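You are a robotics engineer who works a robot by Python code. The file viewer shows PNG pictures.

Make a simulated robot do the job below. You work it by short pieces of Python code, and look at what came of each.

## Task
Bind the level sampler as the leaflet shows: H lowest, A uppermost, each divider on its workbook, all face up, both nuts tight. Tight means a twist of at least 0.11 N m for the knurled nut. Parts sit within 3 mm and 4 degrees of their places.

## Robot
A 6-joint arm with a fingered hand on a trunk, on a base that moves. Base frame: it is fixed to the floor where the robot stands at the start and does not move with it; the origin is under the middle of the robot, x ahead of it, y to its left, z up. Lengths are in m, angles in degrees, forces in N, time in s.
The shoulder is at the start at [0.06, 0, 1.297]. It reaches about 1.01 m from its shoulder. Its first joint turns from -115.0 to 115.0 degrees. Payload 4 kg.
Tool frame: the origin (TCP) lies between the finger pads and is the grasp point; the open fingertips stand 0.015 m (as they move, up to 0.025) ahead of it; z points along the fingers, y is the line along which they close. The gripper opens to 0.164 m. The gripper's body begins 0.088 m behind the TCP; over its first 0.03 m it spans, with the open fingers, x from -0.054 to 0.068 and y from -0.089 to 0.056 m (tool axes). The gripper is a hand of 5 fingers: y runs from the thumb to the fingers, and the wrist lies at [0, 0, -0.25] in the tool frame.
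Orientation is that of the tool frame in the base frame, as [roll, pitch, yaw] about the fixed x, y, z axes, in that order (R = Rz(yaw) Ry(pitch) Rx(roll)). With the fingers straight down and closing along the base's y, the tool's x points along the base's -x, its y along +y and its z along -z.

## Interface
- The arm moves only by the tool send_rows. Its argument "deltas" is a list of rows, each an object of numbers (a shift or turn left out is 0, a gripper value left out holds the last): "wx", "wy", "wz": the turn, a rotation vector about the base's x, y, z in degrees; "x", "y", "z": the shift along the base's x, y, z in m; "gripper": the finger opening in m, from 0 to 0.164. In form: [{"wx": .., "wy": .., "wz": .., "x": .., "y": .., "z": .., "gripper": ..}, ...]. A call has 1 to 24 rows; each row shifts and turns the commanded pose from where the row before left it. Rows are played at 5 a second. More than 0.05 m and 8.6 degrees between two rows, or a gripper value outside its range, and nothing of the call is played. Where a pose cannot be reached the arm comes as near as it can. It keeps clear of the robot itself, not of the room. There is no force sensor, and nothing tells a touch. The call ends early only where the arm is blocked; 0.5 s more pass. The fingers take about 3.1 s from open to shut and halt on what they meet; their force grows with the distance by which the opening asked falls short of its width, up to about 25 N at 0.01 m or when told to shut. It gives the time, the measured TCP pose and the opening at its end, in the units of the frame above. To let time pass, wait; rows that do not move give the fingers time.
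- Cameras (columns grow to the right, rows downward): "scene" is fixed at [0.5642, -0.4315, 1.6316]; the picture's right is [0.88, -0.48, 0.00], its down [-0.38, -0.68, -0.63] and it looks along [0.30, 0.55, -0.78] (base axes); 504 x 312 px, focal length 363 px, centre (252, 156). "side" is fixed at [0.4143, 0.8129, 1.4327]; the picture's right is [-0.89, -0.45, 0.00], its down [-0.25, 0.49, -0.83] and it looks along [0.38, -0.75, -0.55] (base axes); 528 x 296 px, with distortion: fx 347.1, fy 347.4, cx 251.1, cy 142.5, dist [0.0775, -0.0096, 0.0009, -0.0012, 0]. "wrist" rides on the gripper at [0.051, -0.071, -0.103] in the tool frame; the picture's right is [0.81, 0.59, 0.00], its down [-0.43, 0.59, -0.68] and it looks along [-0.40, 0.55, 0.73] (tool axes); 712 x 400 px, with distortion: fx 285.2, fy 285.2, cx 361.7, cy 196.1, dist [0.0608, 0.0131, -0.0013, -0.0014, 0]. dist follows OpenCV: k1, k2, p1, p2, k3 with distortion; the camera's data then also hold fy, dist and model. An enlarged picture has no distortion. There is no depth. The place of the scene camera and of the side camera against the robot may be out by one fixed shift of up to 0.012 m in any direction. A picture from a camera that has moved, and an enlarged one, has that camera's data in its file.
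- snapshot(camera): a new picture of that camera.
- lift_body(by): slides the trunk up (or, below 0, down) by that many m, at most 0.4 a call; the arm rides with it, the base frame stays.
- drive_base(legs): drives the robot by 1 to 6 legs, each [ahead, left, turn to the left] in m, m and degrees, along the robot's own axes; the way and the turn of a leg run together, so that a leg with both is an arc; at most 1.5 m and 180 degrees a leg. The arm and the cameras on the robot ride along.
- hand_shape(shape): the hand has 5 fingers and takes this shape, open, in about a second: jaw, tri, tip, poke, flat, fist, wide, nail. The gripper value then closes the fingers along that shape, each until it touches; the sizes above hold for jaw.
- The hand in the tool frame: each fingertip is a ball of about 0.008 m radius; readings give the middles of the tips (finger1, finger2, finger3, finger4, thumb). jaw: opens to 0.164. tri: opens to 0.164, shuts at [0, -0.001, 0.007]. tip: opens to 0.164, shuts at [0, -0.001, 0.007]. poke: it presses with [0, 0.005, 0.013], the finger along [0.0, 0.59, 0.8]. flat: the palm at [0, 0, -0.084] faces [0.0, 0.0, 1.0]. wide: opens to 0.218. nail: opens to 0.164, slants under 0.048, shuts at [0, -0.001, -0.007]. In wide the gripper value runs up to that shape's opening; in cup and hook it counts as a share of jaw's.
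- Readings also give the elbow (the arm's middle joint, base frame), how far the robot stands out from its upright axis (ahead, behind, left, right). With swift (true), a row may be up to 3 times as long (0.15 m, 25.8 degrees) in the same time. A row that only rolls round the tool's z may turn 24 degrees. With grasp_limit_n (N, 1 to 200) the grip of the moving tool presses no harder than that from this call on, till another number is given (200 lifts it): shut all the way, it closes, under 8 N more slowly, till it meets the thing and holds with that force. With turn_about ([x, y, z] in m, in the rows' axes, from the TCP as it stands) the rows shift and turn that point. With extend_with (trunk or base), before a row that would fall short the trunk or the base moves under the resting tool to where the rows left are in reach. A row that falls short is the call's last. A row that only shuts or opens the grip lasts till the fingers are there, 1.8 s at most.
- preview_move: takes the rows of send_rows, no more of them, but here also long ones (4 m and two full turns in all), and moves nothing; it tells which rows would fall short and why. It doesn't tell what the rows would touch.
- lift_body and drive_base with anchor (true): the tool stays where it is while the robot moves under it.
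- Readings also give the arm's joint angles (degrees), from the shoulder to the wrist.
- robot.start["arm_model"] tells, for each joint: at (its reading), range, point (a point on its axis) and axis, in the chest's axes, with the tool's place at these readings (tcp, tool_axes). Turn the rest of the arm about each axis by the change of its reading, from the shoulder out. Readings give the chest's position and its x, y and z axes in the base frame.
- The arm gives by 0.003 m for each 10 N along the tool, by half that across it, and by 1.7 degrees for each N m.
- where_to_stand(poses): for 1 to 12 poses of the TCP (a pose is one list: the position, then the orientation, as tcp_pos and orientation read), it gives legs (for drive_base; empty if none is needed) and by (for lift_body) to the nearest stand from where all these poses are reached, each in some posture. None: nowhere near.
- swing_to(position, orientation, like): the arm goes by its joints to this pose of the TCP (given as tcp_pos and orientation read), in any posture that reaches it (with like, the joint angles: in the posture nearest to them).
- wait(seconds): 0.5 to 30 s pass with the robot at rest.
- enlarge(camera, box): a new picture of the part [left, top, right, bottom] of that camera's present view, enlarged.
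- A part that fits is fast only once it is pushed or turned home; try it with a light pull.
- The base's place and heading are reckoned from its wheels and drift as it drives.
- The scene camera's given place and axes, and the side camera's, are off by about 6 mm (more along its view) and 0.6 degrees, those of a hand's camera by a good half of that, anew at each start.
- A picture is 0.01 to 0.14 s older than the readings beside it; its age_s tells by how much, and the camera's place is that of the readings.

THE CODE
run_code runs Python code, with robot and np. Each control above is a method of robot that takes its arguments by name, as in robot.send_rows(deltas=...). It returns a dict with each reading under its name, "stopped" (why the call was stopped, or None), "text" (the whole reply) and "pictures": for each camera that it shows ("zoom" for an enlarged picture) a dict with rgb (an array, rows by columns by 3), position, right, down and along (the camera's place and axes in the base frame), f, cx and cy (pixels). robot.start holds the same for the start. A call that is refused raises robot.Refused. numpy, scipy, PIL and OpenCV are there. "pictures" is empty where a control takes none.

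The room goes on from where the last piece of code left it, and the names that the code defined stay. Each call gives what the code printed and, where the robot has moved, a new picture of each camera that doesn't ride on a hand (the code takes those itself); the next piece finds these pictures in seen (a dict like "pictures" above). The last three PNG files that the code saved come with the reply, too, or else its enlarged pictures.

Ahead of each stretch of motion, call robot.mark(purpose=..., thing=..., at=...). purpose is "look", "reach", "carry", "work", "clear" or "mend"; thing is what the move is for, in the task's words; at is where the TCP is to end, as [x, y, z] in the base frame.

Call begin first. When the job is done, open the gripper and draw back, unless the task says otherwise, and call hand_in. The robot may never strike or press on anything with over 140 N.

Request:
begin()

```text
The code runs in /workdir/runs/start0.
time_s: 0.0
tcp_pos: [0.519, 0.0075, 1.0948]
orientation: [-179.9, -0.1, -180.0]
opening: 0.164
shape: jaw
fingertips: [[0.0846, -0.0283, 0.007], [0.0528, 0.0734, 0.0068], [-0.0531, 0.0727, 0.0074], [-0.0849, -0.0281, 0.0066], [-0.0001, -0.0898, 0.0071]]
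joint angles: [-0.9, 19.6, 0.0, 117.7, 0.0, 42.6, -89.1]
elbow: [0.2153, 0.0012, 1.6145]
trunk travel left (down, up): [-0.825, 0.165]
robot x, y, heading: [-0.0008, -0.0015, -0.1]
stands out: [0.616, 0.308, 0.308, 0.308]
chest position: [0.0021, 0.0018, 1.2961]
chest axes: [[1.0, 0.0, -0.0013], [0.0, 1.0, -0.0009], [0.0013, 0.0009, 1.0]]
at 0 s; pictures: scene, side
```

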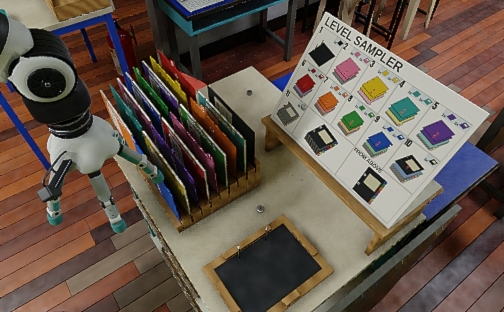

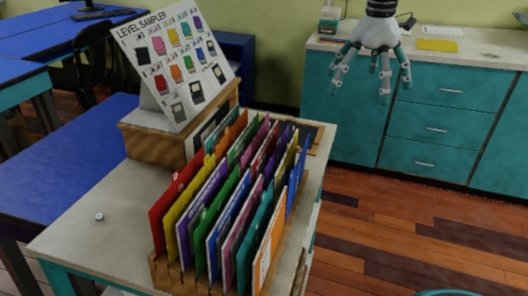

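```python
from PIL import Image
import cv2, json
def save(p,name,scale=1):
    im=Image.fromarray(p['rgb'])
    if scale!=1: im=im.resize((int(im.width*scale),int(im.height*scale)),Image.LANCZOS)
    im.save(name)
print(robot.start.keys())
print(robot.start['arm_model'])
r=robot.enlarge(camera='scene',box=[265,10,495,230])
print(r['text']); z=r['pictures']['zoom']; print({k:(v if k!='rgb' else v.shape) for k,v in z.items()})
save(z,'a.png')
r=robot.enlarge(camera='scene',box=[95,45,275,235]); save(r['pictures']['zoom'],'b.png')
r=robot.enlarge(camera='scene',box=[190,190,350,312]); save(r['pictures']['zoom'],'c.png')
```

```text
dict_keys(['stopped', 'text', 'time_s', 'tcp_pos', 'orientation', 'opening', 'shape', 'fingertips', 'joint angles', 'elbow', 'trunk travel left (down, up)', 'robot x, y, heading', 'stands out', 'chest position', 'chest axes', 'pictures', 'arm_model'])
{'at': [-0.94, 19.64, 0.0, 117.74, -0.01, 42.6, -89.06], 'range': [[-112.0, 112.0], [-18.0, 155.0], [0.0, 0.0], [2.0, 147.0], [-164.0, 164.0], [-81.0, 81.0], [-172.0, 172.0]], 'point': [[0.0585, -0.0011, -0.0996], [0.0583, -0.0011, 0.0004], [0.0938, -0.0006, 0.1001], [0.2132, 0.0011, 0.3197], [0.3295, 0.0031, 0.2511], [0.5159, 0.0063, 0.0491], [0.516, 0.0064, -0.0209]], 'axis': [[0.0013, 0.0009, -1.0], [-0.0164, 0.9999, 0.0009], [0.0, 0.0, 0.0], [-0.0164, 0.9999, 0.0009], [0.678, 0.0118, -0.735], [-0.0165, 0.9999, 0.0008], [0.0015, 0.0008, -1.0]], 'slides': [False, False, False, False, False, False, False], 'tcp': [0.5163, 0.0065, -0.201], 'tool_axes': [[-1.0, -0.0001, -0.0015], [-0.0001, 1.0, 0.0008], [0.0015, 0.0008, -1.0]]}
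1.42 times; it has an f, cx and cy of its own
{'position': array([ 0.5642, -0.4315,  1.6316]), 'right': array([ 0.8763, -0.4817,  0.    ]), 'down': array([-0.3752, -0.6825, -0.6273]), 'along': array([ 0.3022,  0.5497, -0.7788]), 'f': 515.3, 'cx': 146.6, 'cy': 207.1, 'age_s': 0.069, 'rgb': (312, 504, 3)}
at 0 s; pictures: a.png, b.png, c.png
```

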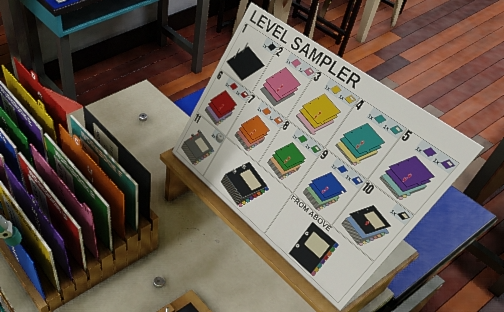

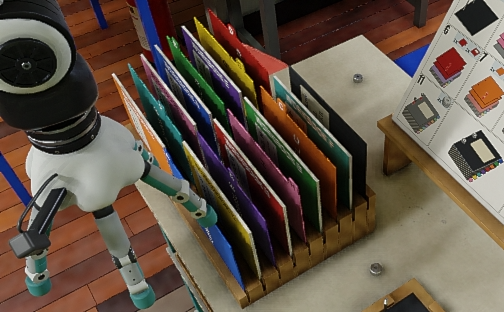

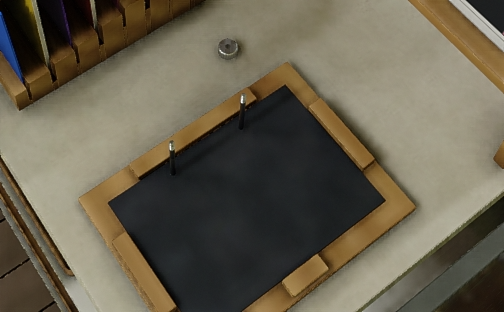

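```python
def mosaic(cam,box,s=6):
    W,H={'scene':(504,312),'side':(528,296),'wrist':(712,400)}[cam]
    w,h=W/s,H/s
    nx=int(np.ceil((box[2]-box[0])/w)); ny=int(np.ceil((box[3]-box[1])/h))
    out=None
    rows=[]
    first=None
    for j in range(ny):
        row=[]
        for i in range(nx):
            x0=box[0]+i*w; y0=box[1]+j*h
            x0c=min(x0,W-w); y0c=min(y0,H-h)
            p=robot.enlarge(camera=cam,box=[x0c,y0c,x0c+w,y0c+h])['pictures']['zoom']
            if first is None: first=p
            row.append(p)
        rows.append(row)
    # paste by principal point
    f=first['f']
    offs=[(first['cx']-p['cx'],first['cy']-p['cy'],p) for row in rows for p in row]
    X=int(max(o[0] for o in offs)+W+1);Y=int(max(o[1] for o in offs)+H+1)
    out=np.zeros((Y,X,3),np.uint8)
    for ox,oy,p in offs:
        ox=int(round(ox));oy=int(round(oy))
        if ox<0 or oy<0: 
            print('neg',ox,oy); 
            a=p['rgb'][max(0,-oy):,max(0,-ox):]; ox=max(ox,0); oy=max(oy,0)
        else: a=p['rgb']
        out[oy:oy+a.shape[0],ox:ox+a.shape[1]]=a[:Y-oy,:X-ox]
    q=dict(first); q['rgb']=out
    print([round(o[2]['f'],1) for o in offs])
    return q
L=mosaic('scene',[262,10,500,230])
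save(L,'a.png')
print(L['rgb'].shape)
```

```text
[2180.3, 2180.3, 2180.3, 2180.3, 2180.3, 2180.3, 2180.3, 2180.3, 2180.3, 2180.3, 2180.3, 2180.3, 2180.3, 2180.3, 2180.3]
(1561, 1453, 3)
at 0 s; pictures: a.png
```

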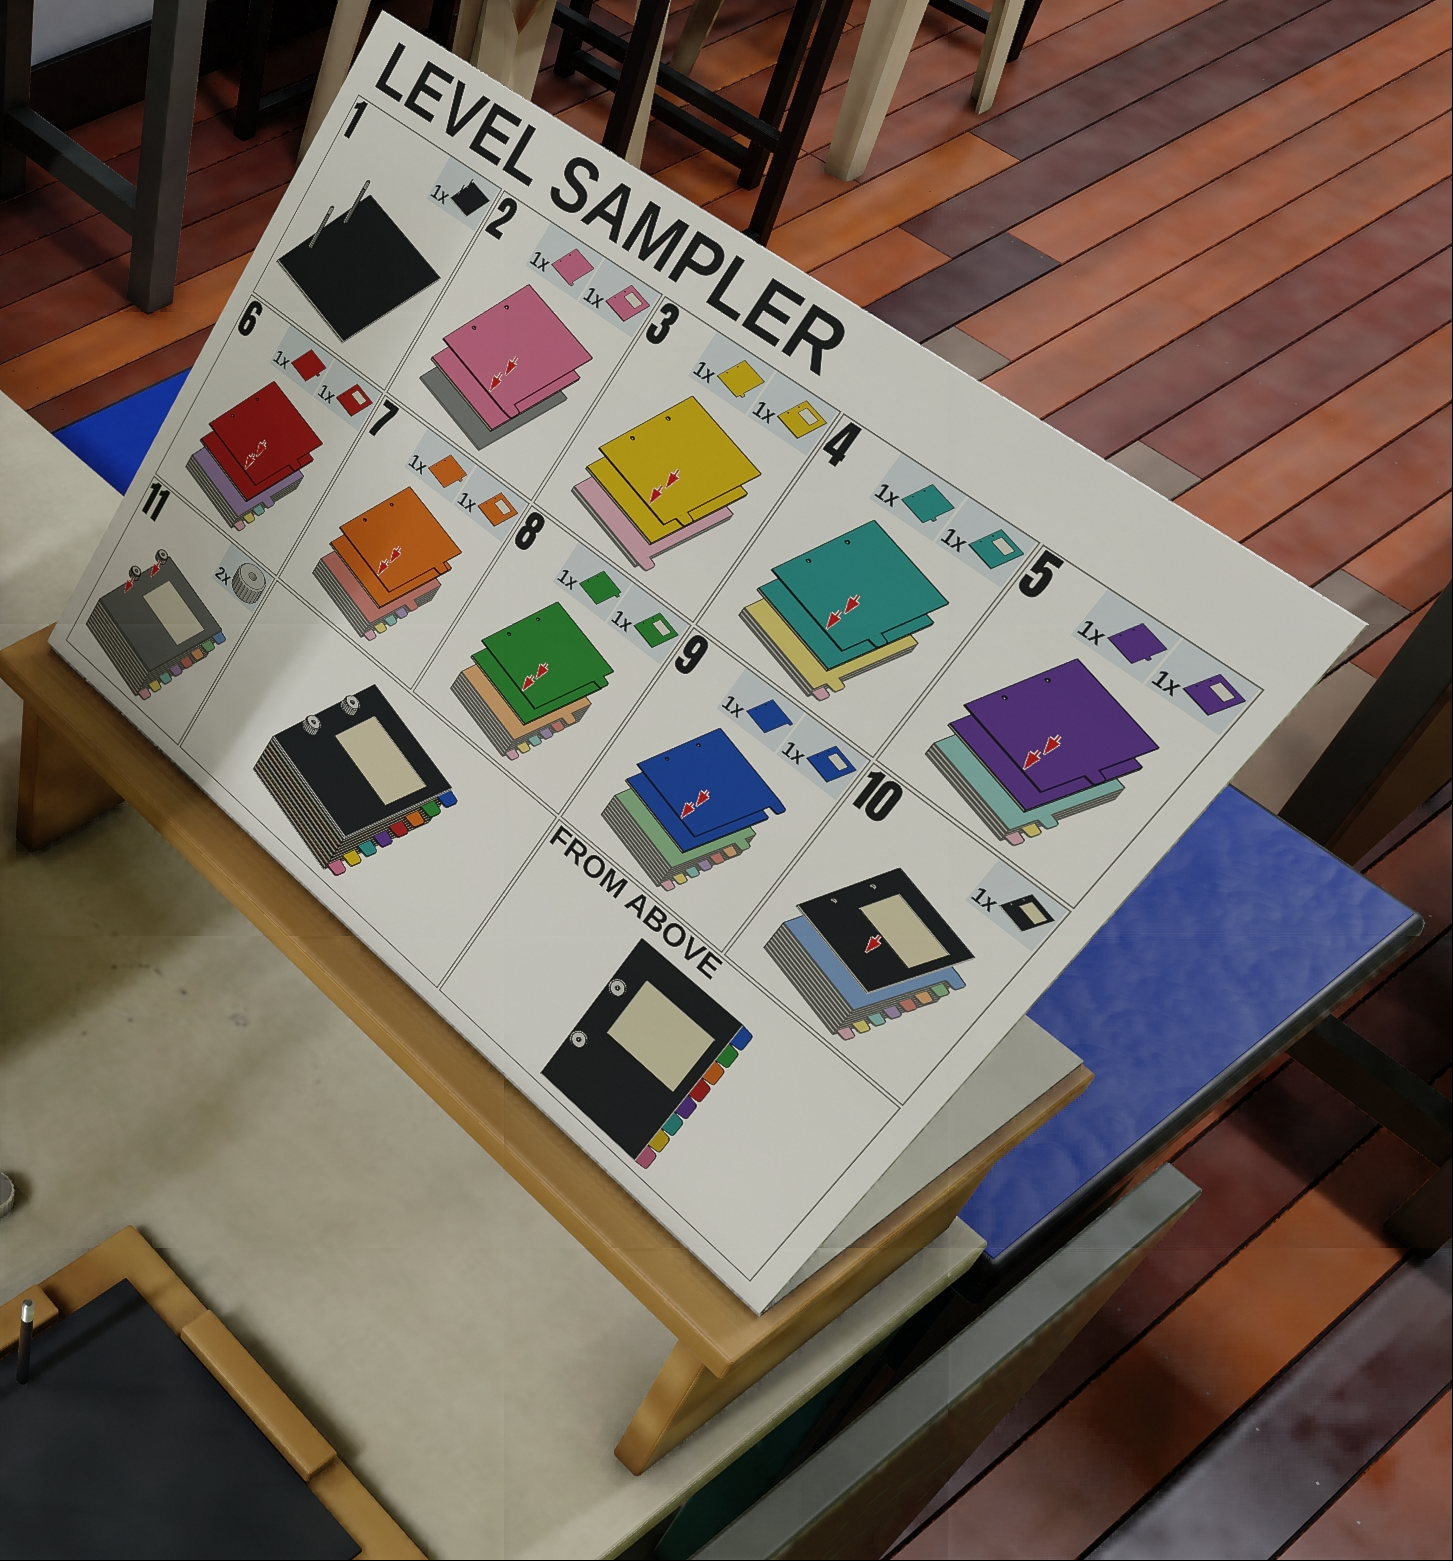

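```python
Rk=mosaic('scene',[95,42,263,240]); save(Rk,'a.png')
Jg=mosaic('scene',[190,190,350,312]); save(Jg,'b.png')
Sd=mosaic('side',[80,90,340,296]); save(Sd,'c.png')
```

```text
[2180.3, 2180.3, 2180.3, 2180.3, 2180.3, 2180.3, 2180.3, 2180.3]
[2180.3, 2180.3, 2180.3, 2180.3, 2180.3, 2180.3]
[2101.6, 2087.5, 2087.5, 2094.5, 2083.9, 2083.9, 2090.9, 2095.5, 2095.5, 2098.0, 2105.5, 2105.5, 2101.6, 2107.5, 2107.5]
at 0 s; pictures: a.png, b.png, c.png
```

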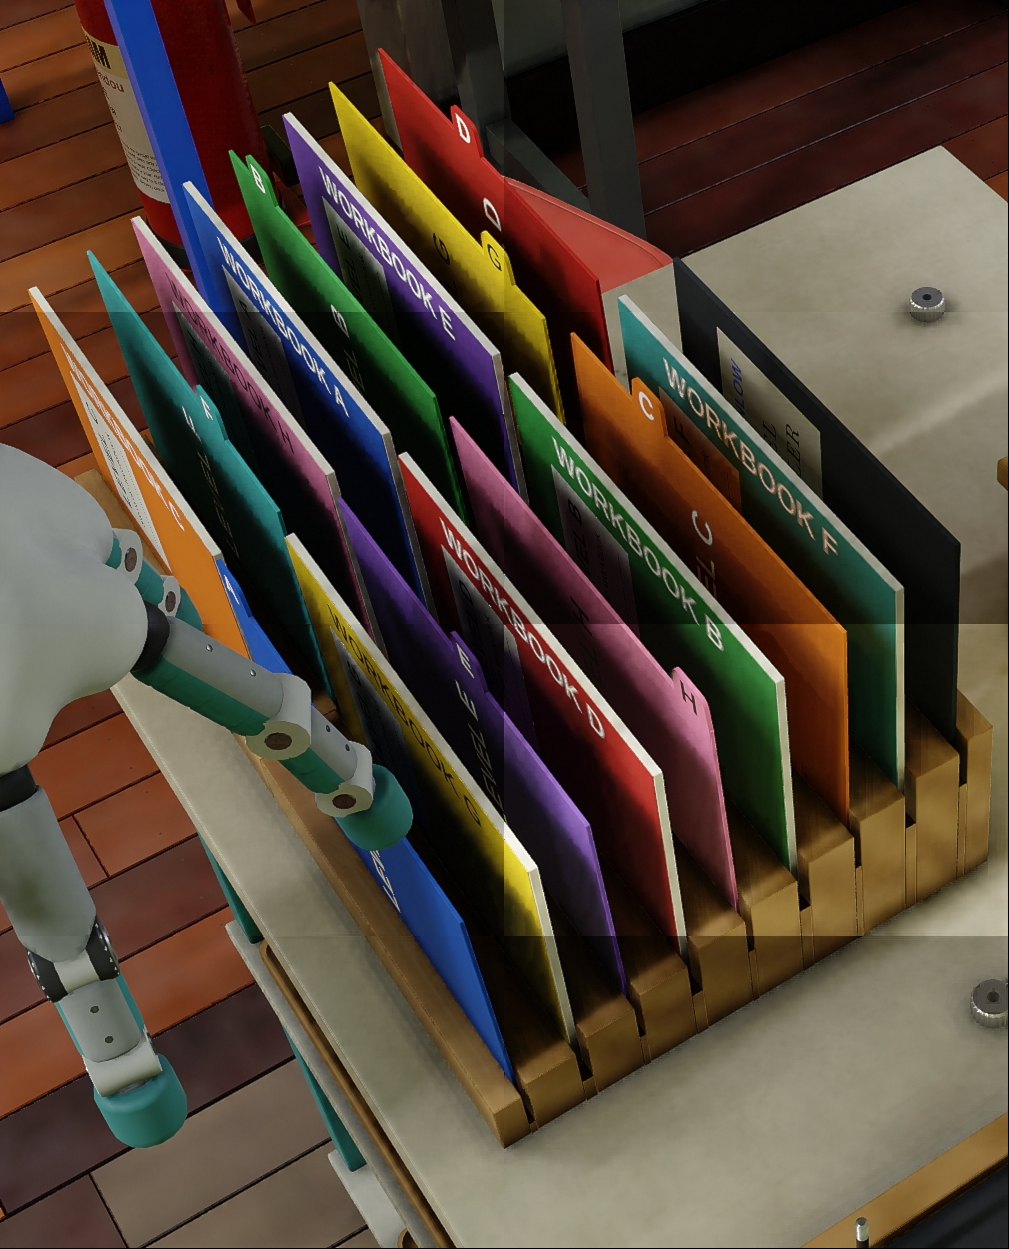

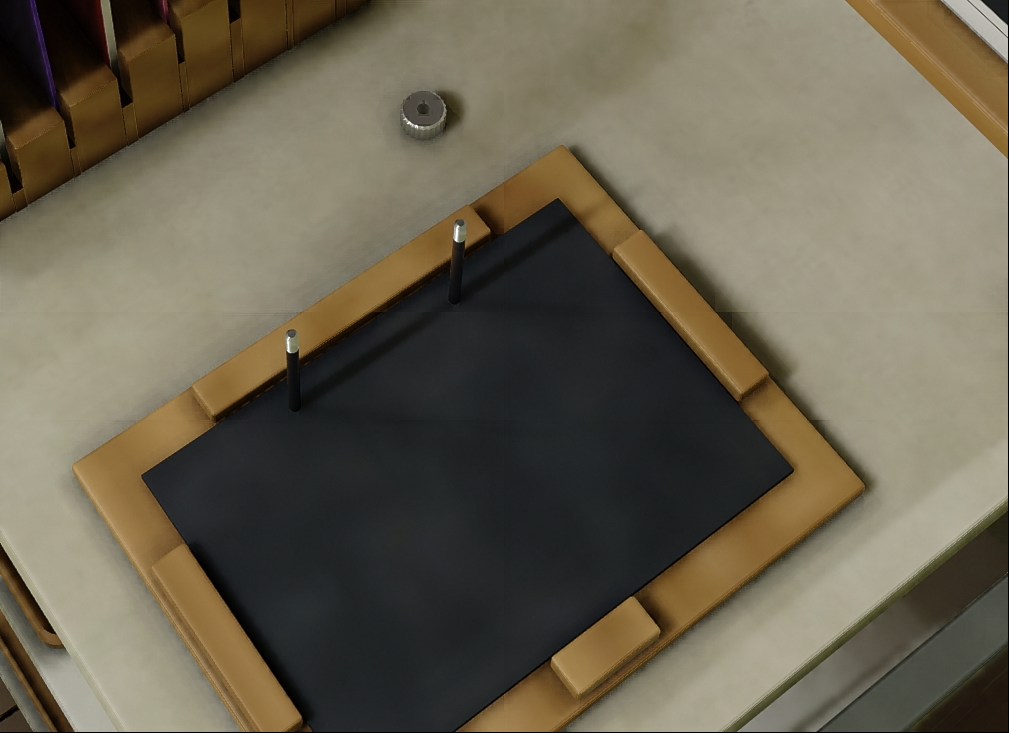

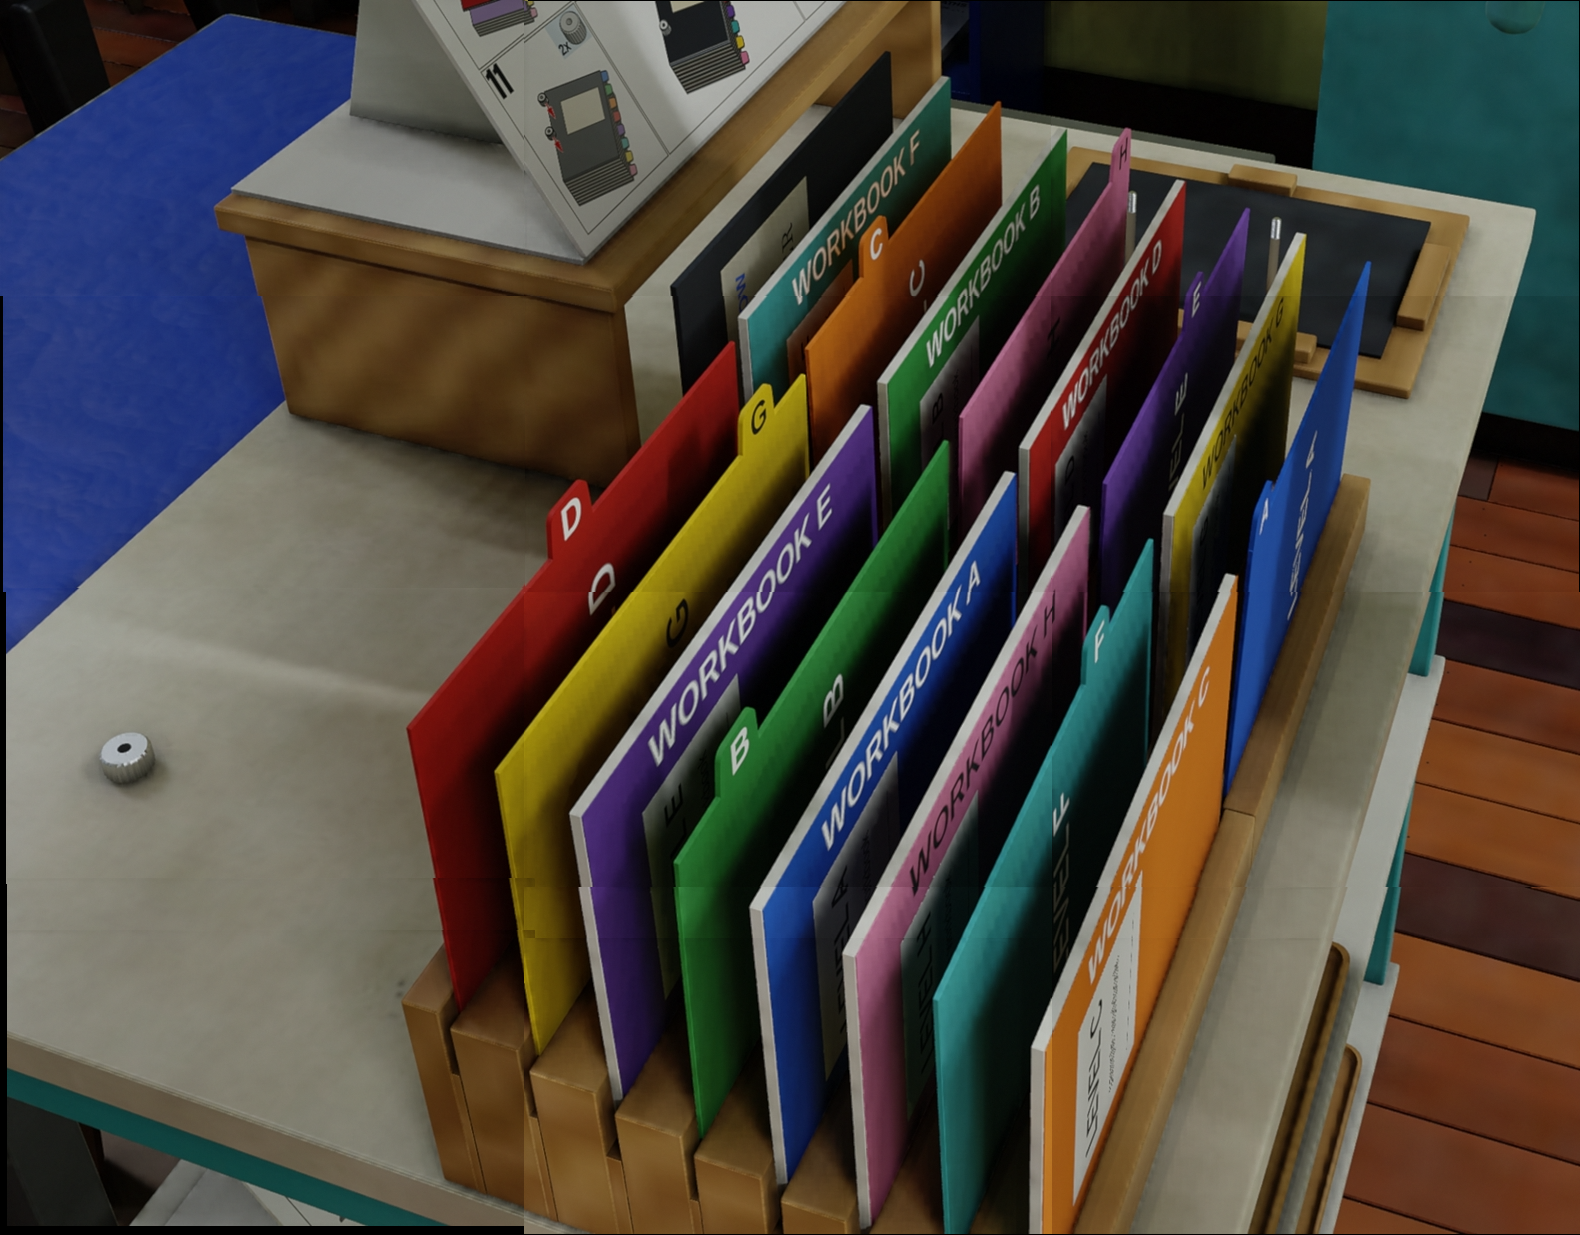

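```python
from scipy.spatial.transform import Rotation as Rot
SZ={'scene':(504,312),'side':(528,296),'wrist':(712,400)}
def mosaic(cam,box,s=6,f=None):
    """virtual pinhole picture; box in the camera's own pixels"""
    W,H=SZ[cam]; w,h=W/s,H/s
    ov=0.92 if cam!='scene' else 0.98
    nx=max(1,int(np.ceil((box[2]-box[0]-w)/(w*ov)))+1); ny=max(1,int(np.ceil((box[3]-box[1]-h)/(h*ov)))+1)
    xs=np.linspace(box[0],max(box[0],box[2]-w),nx); ys=np.linspace(box[1],max(box[1],box[3]-h),ny)
    tiles=[]
    for y0 in ys:
        for x0 in xs:
            x0=min(max(x0,0),W-w); y0=min(max(y0,0),H-h)
            tiles.append(robot.enlarge(camera=cam,box=[float(x0),float(y0),float(x0+w),float(y0+h)])['pictures']['zoom'])
    if f is None: f=float(np.median([t['f'] for t in tiles]))
    u0=min(-t['cx']/t['f'] for t in tiles); u1=max((W-t['cx'])/t['f'] for t in tiles)
    v0=min(-t['cy']/t['f'] for t in tiles); v1=max((H-t['cy'])/t['f'] for t in tiles)
    X=int((u1-u0)*f);Y=int((v1-v0)*f); cx=-u0*f; cy=-v0*f
    acc=np.zeros((Y,X,3),np.float32); wt=np.zeros((Y,X),np.float32)
    for t in tiles:
        k=f/t['f']; M=np.array([[k,0,cx-k*t['cx']],[0,k,cy-k*t['cy']]],np.float64)
        hh,ww=t['rgb'].shape[:2]
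        wy=np.minimum(np.arange(hh)+1,np.arange(hh)[::-1]+1).clip(0,12); wx=np.minimum(np.arange(ww)+1,np.arange(ww)[::-1]+1).clip(0,12)
        m=np.outer(wy,wx).astype(np.float32)
        acc+=cv2.warpAffine(t['rgb'].astype(np.float32)*m[...,None],M,(X,Y)); wt+=cv2.warpAffine(m,M,(X,Y))
    q={k:v for k,v in tiles[0].items() if k!='rgb'}
    q.update(f=f,cx=cx,cy=cy,rgb=(acc/np.maximum(wt,1e-6)[...,None]).clip(0,255).astype(np.uint8))
    return q
def ray(p,u,v):
    d=np.array(p['along'])+np.array(p['right'])*(u-p['cx'])/p['f']+np.array(p['down'])*(v-p['cy'])/p['f']
    return np.array(p['position']),d/np.linalg.norm(d)
def onz(p,u,v,z):
    o,d=ray(p,u,v); return o+d*(z-o[2])/d[2]
def proj(p,X):
    d=np.asarray(X)-p['position']
    return np.stack([p['cx']+p['f']*(d@p['right'])/(d@p['along']),p['cy']+p['f']*(d@p['down'])/(d@p['along'])],-1)
def tri(*obs):
    A=np.zeros((3,3));b=np.zeros(3);rs=[]
    for p,u,v in obs:
        o,d=ray(p,u,v);M=np.eye(3)-np.outer(d,d);A+=M;b+=M@o;rs.append((o,M))
    X=np.linalg.solve(A,b)
    return X,[float(np.linalg.norm(M@(X-o))) for o,M in rs]
np.set_printoptions(precision=4,suppress=True,linewidth=160)
w=robot.snapshot(camera='wrist')['pictures']['wrist']; print({k:v for k,v in w.items() if k!='rgb'})
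save(w,'a.png',2)
Hs=mosaic('side',[315,0,430,115]); save(Hs,'b.png')
Hc=mosaic('scene',[0,60,170,240]); save(Hc,'c.png')
```

```text
{'position': array([ 0.4664, -0.0619,  1.1976]), 'right': array([-0.809 ,  0.5878, -0.0002]), 'down': array([0.4327, 0.5957, 0.6767]), 'along': array([ 0.3979,  0.5474, -0.7362]), 'f': 285.2, 'cx': 361.7, 'cy': 196.1, 'fy': 285.2, 'dist': array([ 0.0608,  0.0131, -0.0013, -0.0014,  0.    ]), 'model': 'radial', 'age_s': 0.039}
at 0 s; pictures: a.png, b.png, c.png
```

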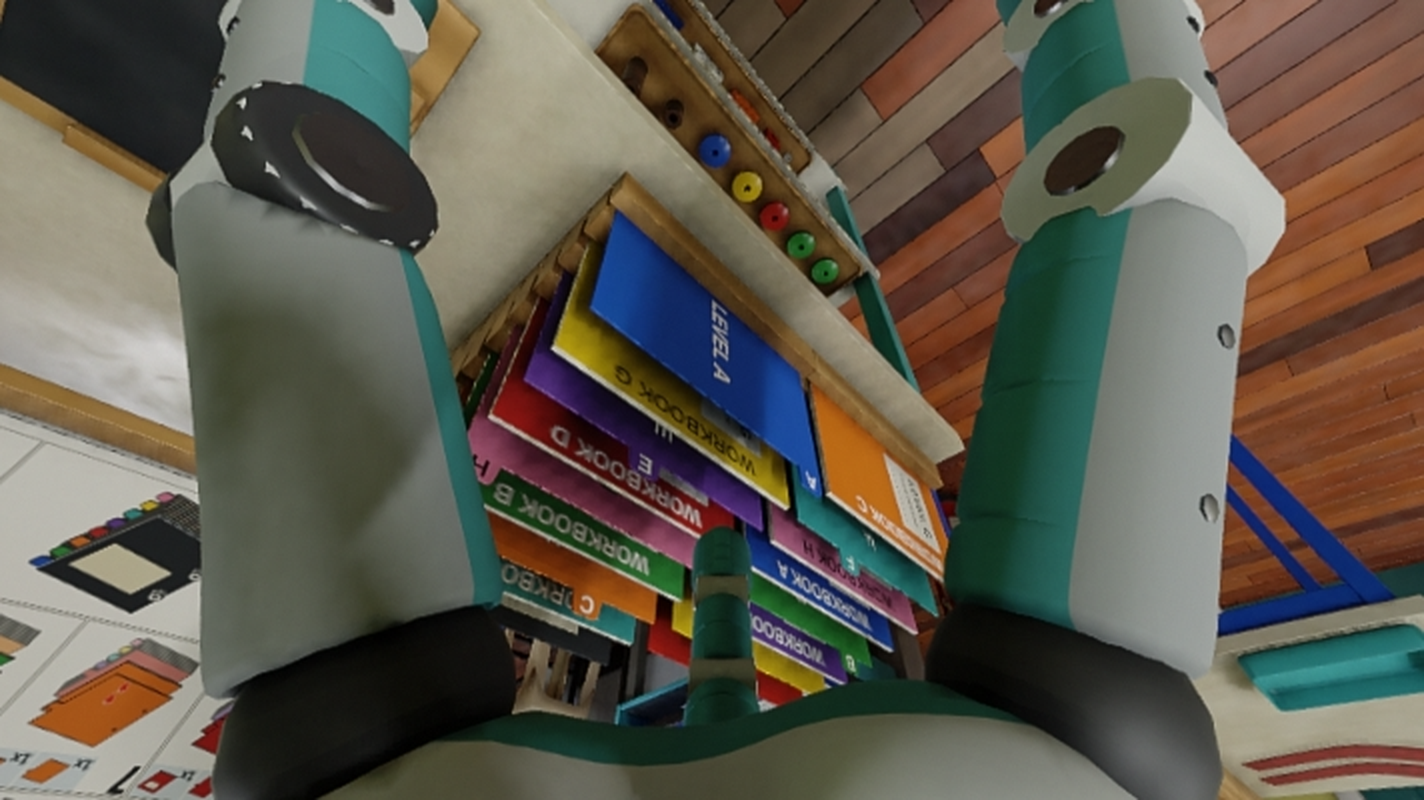

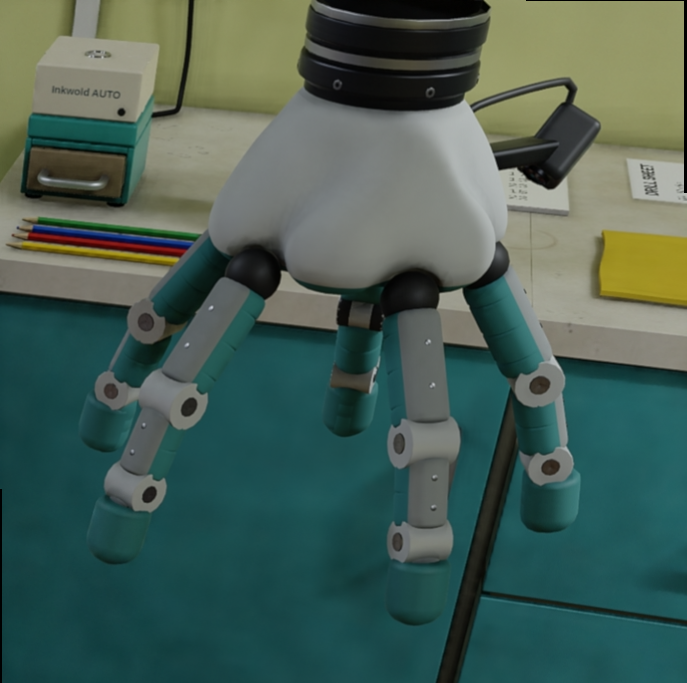

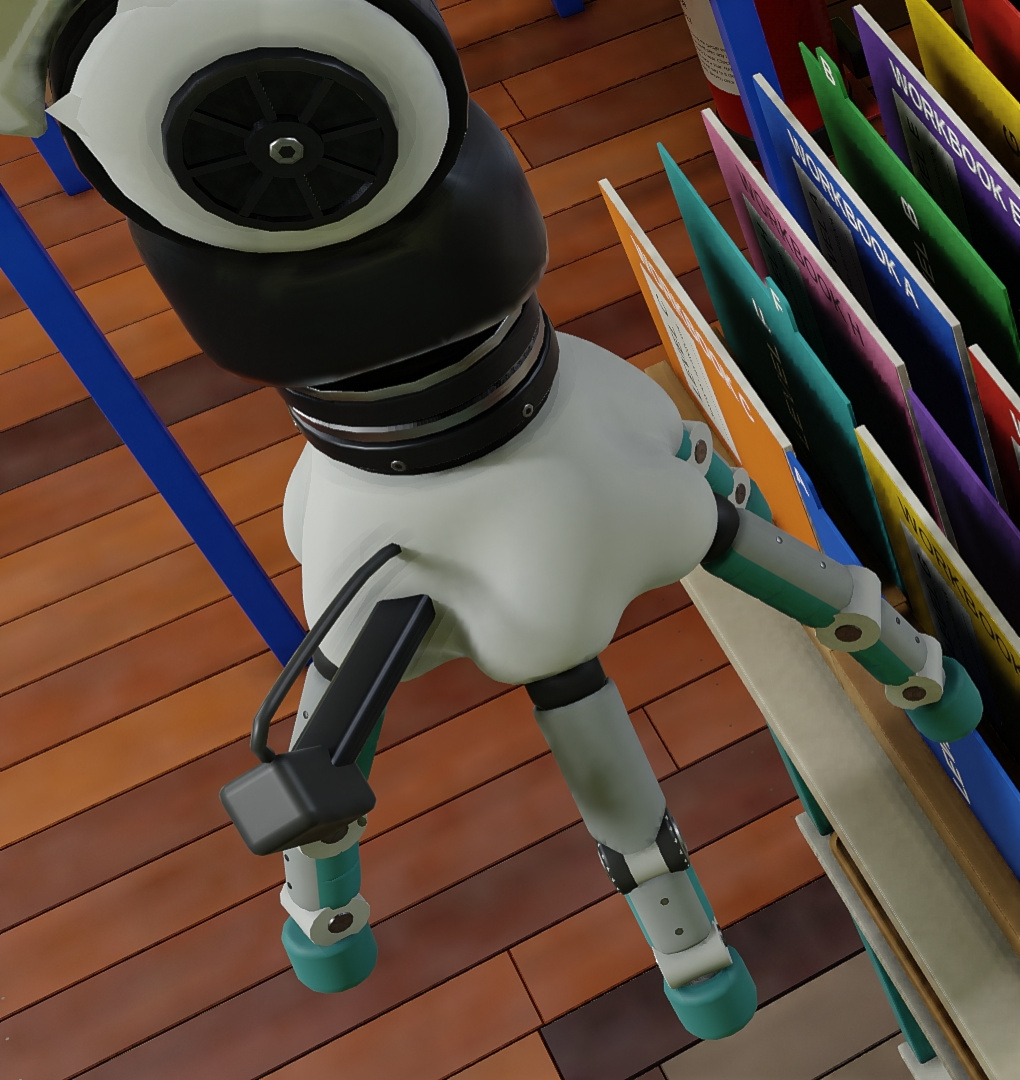

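```python
S0=mosaic('scene',[90,40,345,312]); save(S0,'a.png')
D0=mosaic('side',[80,90,345,296]); save(D0,'b.png')
print(S0['rgb'].shape,S0['f'],S0['cx'],S0['cy']); print(D0['rgb'].shape,D0['f'],D0['cx'],D0['cy'])
```

```text
(1632, 1530, 3) 2180.3 972.0 696.0
(1228, 1581, 3) 2091.25 1017.3702711750921 315.75308064825464
at 0 s; pictures: a.png, b.png
```

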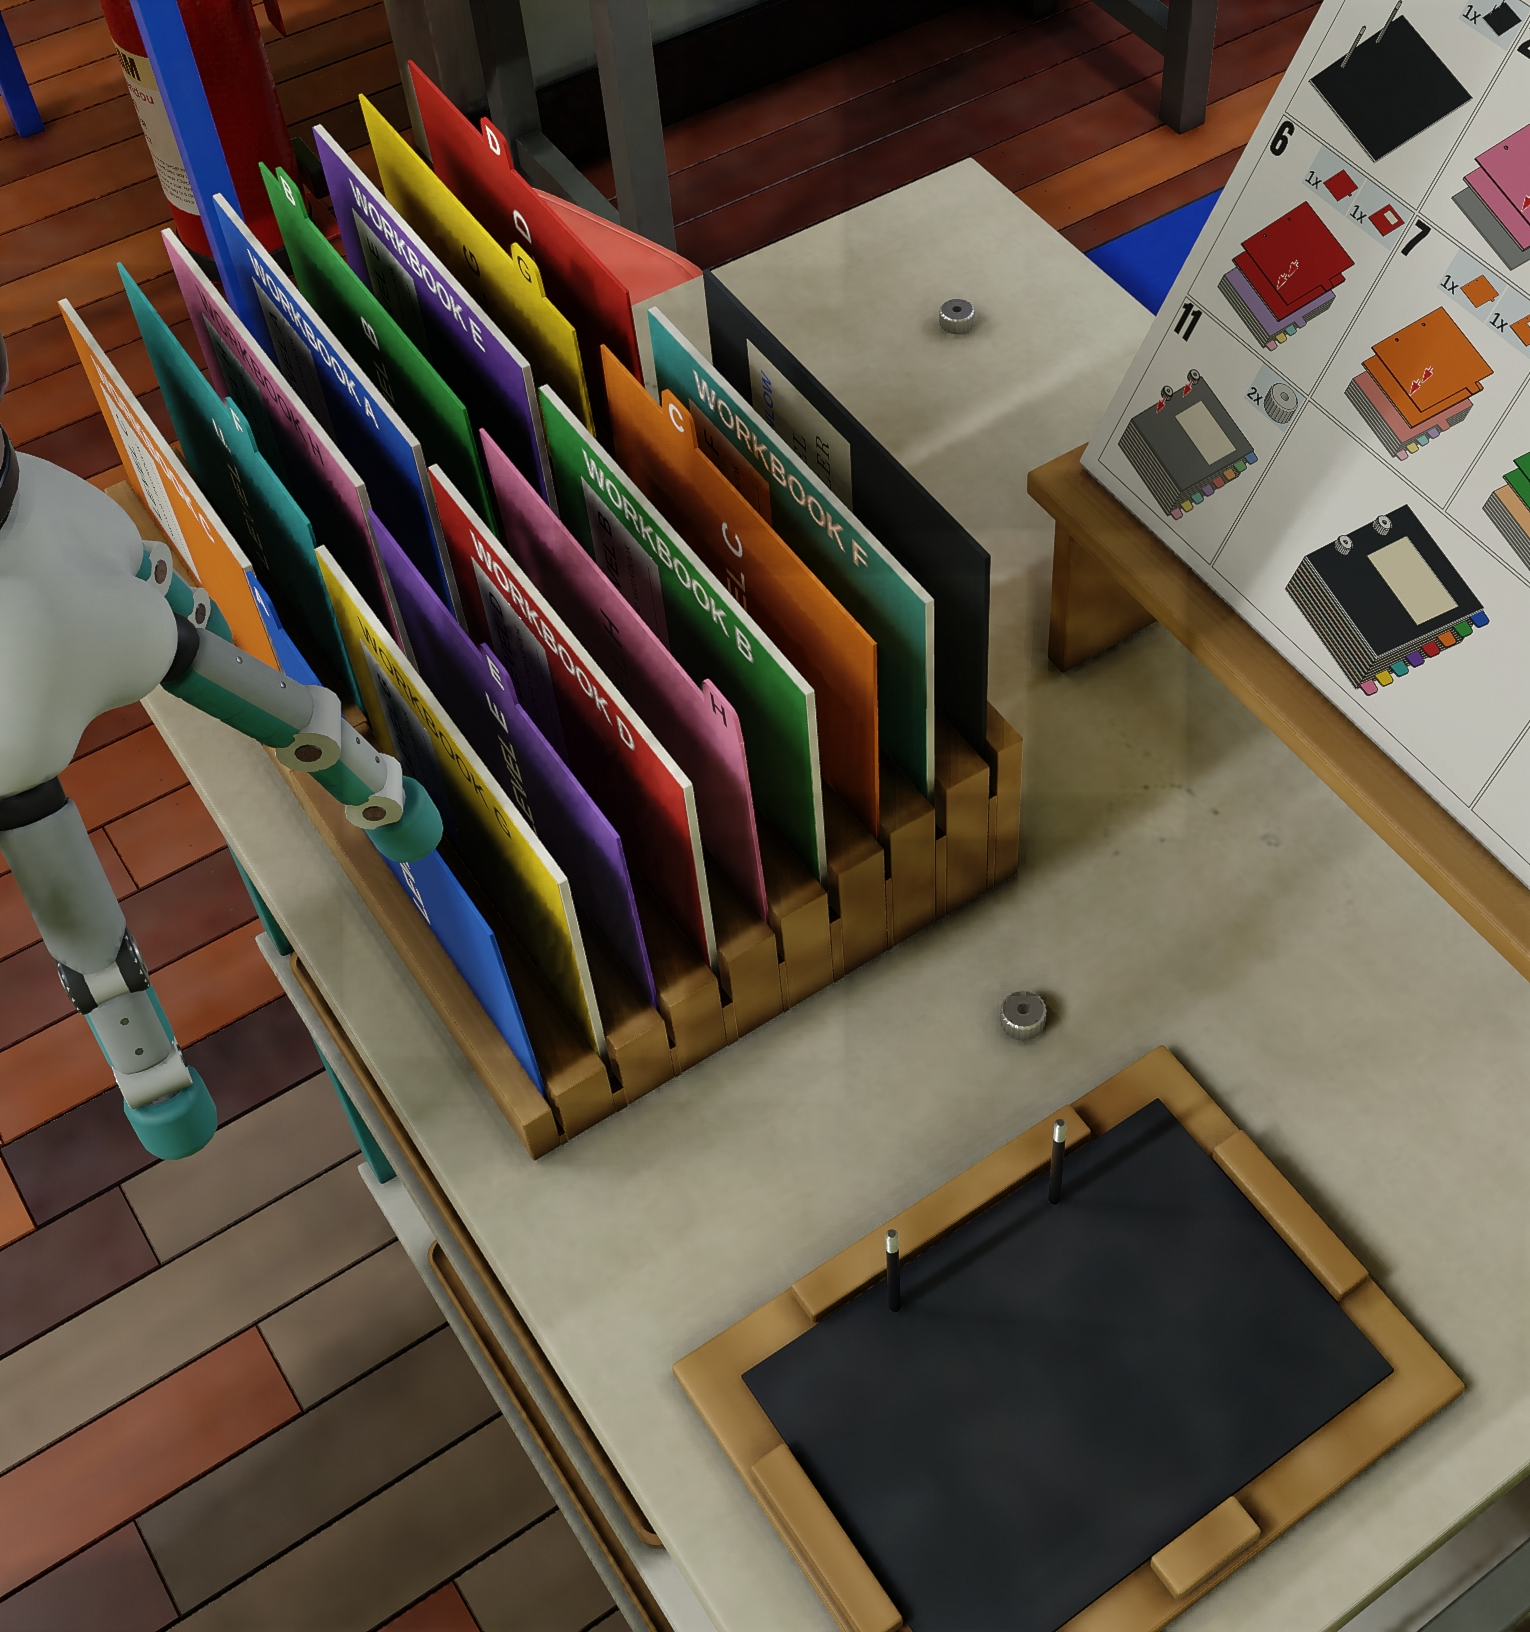

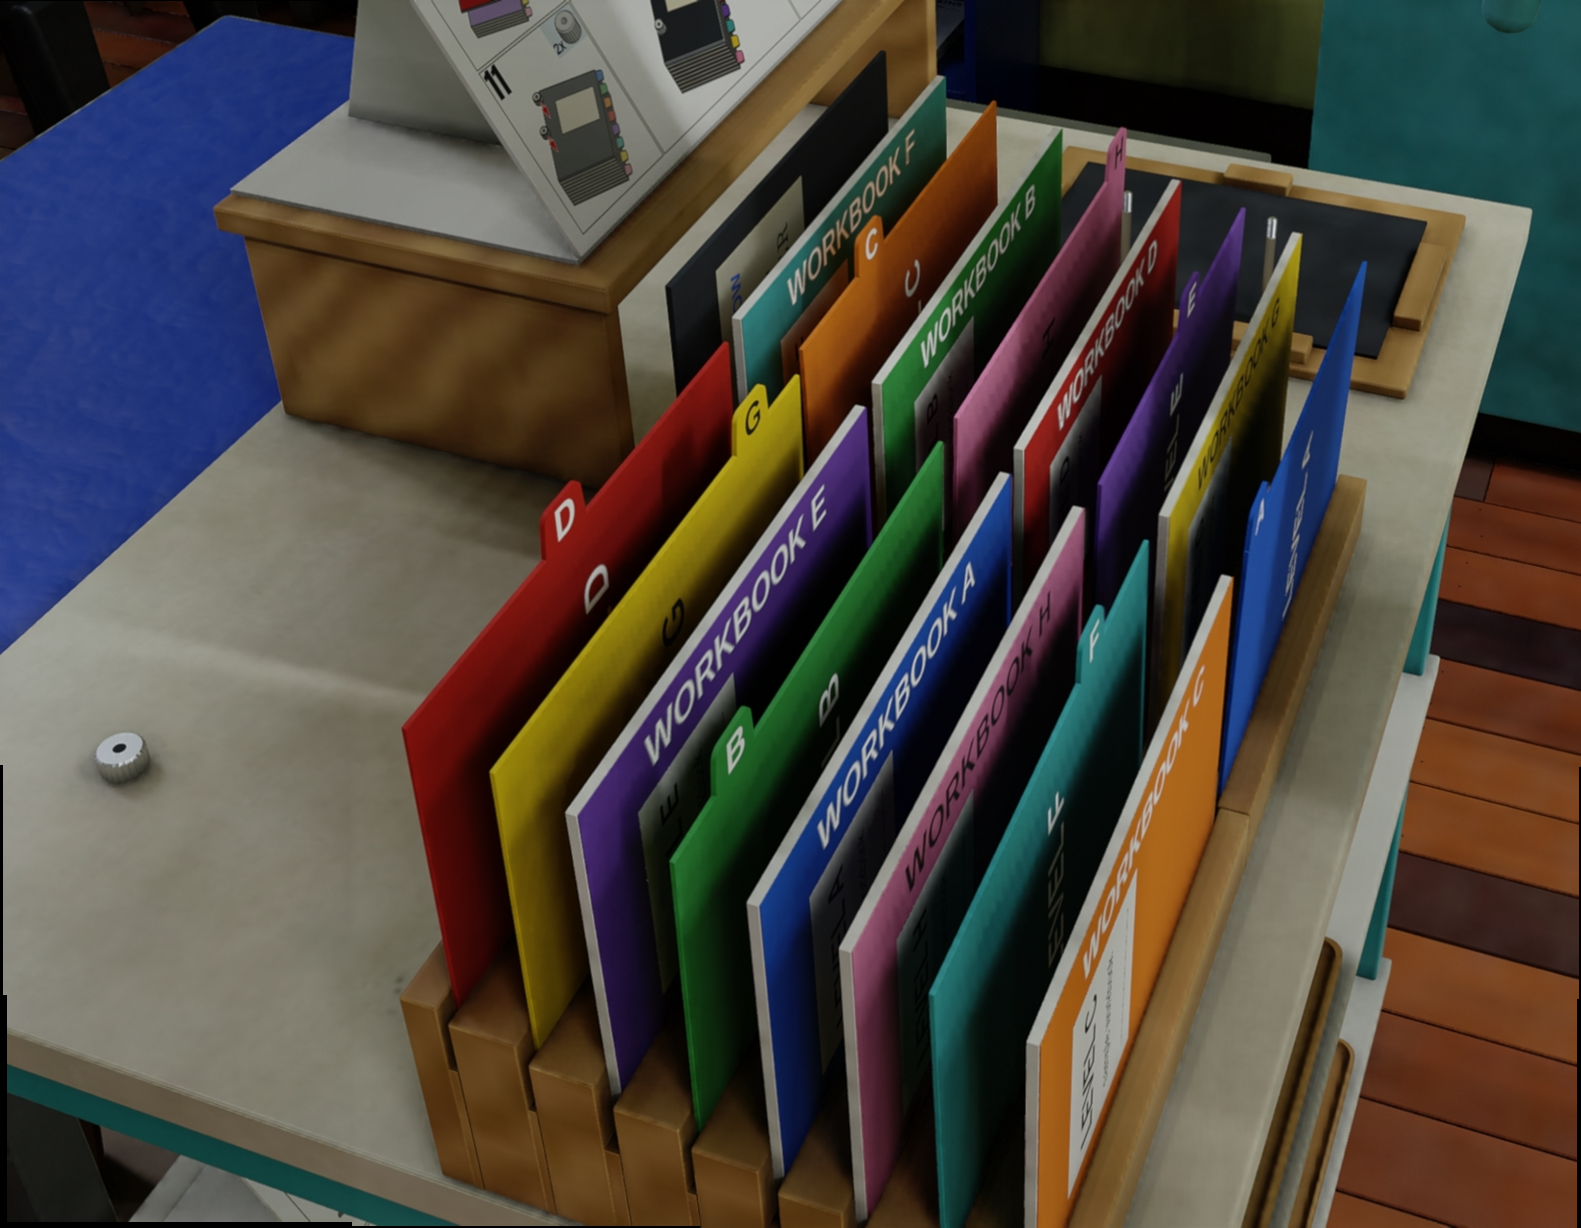

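```python
C={'dA':[((493,934),(1365,262)),None],
'wG':[((559,884),(1302,234)),((316,550),(1168,519))],
'dE':[((616,838),(1245,209)),((370,511),(1102,486))],
'wD':[((685,789),(1181,182)),((429,469),(1024,451))],
'dH':[None,((481,431),(957,418))],
'wB':[((807,696),(1062,130)),((539,389),(882,386))],
'dC':[((873,644),(996,102)),((601,346),(803,350))],
'wF':[((927,604),(945,77)),((649,311),(742,321))],
'cov':[((986,556),(885,52)),((704,269),(671,288))],
'wC':[((243,571),(1233,577)),((59,301),(1039,1046))],
'dF':[((307,525),(1149,542)),((118,264),(935,995))],
'wH':[((358,488),(1084,509)),((162,232),(853,953))],
'wA':[((414,448),(1011,475)),((213,196),(761,907))],
'dB':[((464,409),(942,443)),((260,164),(675,861))],
'wE':[((524,367),(866,408)),((314,127),(579,816))],
'dG':[((572,323),(799,376)),((359,95),(495,773))],
'dD':[((628,291),(727,344)),((408,62),(407,731))],
'posts':[((892,1234),(1272,220)),((1059,1123),(1128,193))],
'nut2':[((956,308),(120,747)),None],
'jigcorner':[((674,1366),(1408,388)),((1464,1384),(1067,147))],
'back':[((743,1377),(1378,357)),((1393,1369),(1088,162))]}
for k,v in C.items():
    Xs=[]
    for c in v:
        if c is None: Xs.append(None); continue
        X,e=tri((S0,*c[0]),(D0,*c[1])); Xs.append(X); print(k,X,np.round(e,4))
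    if all(x is not None for x in Xs): print('   len',np.linalg.norm(Xs[0]-Xs[1]))
```

```text
dA [0.6248 0.042  0.9432] [0.0048 0.0048]
wG [0.6537 0.0454 0.9514] [0.0048 0.0048]
wG [0.628  0.2552 0.9503] [0.005 0.005]
   len 0.21134864988442123
dE [0.6796 0.0493 0.9592] [0.005 0.005]
dE [0.654  0.2578 0.9583] [0.0045 0.0045]
   len 0.21012392344283726
wD [0.7099 0.0524 0.9668] [0.0047 0.0047]
wD [0.6837 0.2617 0.9664] [0.0049 0.0049]
   len 0.2109105892752924
dH [0.7099 0.2646 0.9745] [0.005 0.005]
wB [0.7657 0.0594 0.9825] [0.0049 0.0049]
wB [0.7392 0.2689 0.9823] [0.0048 0.0048]
   len 0.21114347410708711
dC [0.7968 0.0639 0.9913] [0.0049 0.0049]
dC [0.7707 0.2725 0.9908] [0.0049 0.0049]
   len 0.21014710127106356
wF [0.8216 0.0661 0.999 ] [0.005 0.005]
wF [0.7954 0.2754 0.9981] [0.0048 0.0048]
   len 0.21089385441419234
cov [0.8501 0.0707 1.0072] [0.0049 0.0049]
cov [0.824  0.2794 1.0069] [0.0044 0.0044]
   len 0.21025222647858155
wC [0.5977 0.2659 0.9426] [0.0051 0.0051]
wC [0.572  0.4761 0.9432] [0.0046 0.0046]
   len 0.21182493278328945
dF [0.629  0.2707 0.9506] [0.0048 0.0048]
dF [0.6031 0.4794 0.9509] [0.0045 0.0045]
   len 0.21029540043583178
wH [0.654  0.2732 0.9585] [0.0045 0.0045]
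wH [0.6274 0.4826 0.9586] [0.0045 0.0045]
   len 0.21101068719070032
wA [0.682  0.2766 0.9665] [0.0044 0.0044]
wA [0.6553 0.4862 0.9669] [0.0042 0.0042]
   len 0.21126505095191675
dB [0.7079 0.2806 0.9746] [0.0046 0.0046]
dB [0.6815 0.4888 0.9748] [0.0046 0.0046]
   len 0.20981564351878776
wE [0.7379 0.284  0.9828] [0.0042 0.0042]
wE [0.7113 0.4929 0.9828] [0.0041 0.0041]
   len 0.21057482555467655
dG [0.7634 0.2893 0.9926] [0.0035 0.0035]
dG [0.737  0.4962 0.9908] [0.0045 0.0045]
   len 0.20857814703609226
dD [0.792  0.2912 0.9985] [0.0044 0.0044]
dD [0.7647 0.4998 0.9982] [0.0045 0.0045]
   len 0.21038994963402016
posts [ 0.7164 -0.1015  0.8632] [0.0061 0.0061]
posts [ 0.7954 -0.0914  0.8637] [0.0065 0.0065]
   len 0.07962844942378784
nut2 [1.0252 0.4174 0.7984] [0.0075 0.0075]
jigcorner [ 0.6278 -0.0812  0.7958] [0.0059 0.0059]
jigcorner [ 0.8991 -0.2361  0.7946] [0.0075 0.0075]
   len 0.31242394992321
back [ 0.65   -0.0989  0.7975] [0.0063 0.0063]
back [ 0.8766 -0.2187  0.7984] [0.0074 0.0074]
   len 0.2563138870259448
at 0 s; pictures: none, as the robot has not moved
```

```python
A=mosaic('scene',[0,0,504,312],s=3); save(A,'a.png')
B=mosaic('side',[0,0,528,296],s=3); save(B,'b.png')
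Wm=mosaic('wrist',[0,0,712,400],s=2.5); save(Wm,'c.png')
print(A['f'],A['cx'],A['cy'],B['f'],B['cx'],B['cy'],Wm['f'],Wm['cx'],Wm['cy'])
```

```text
1090.2 756.0 468.0 1050.8 742.8 426.33199011594746 722.6 869.4617125296829 483.52712729278716
at 0 s; pictures: a.png, b.png, c.png
```

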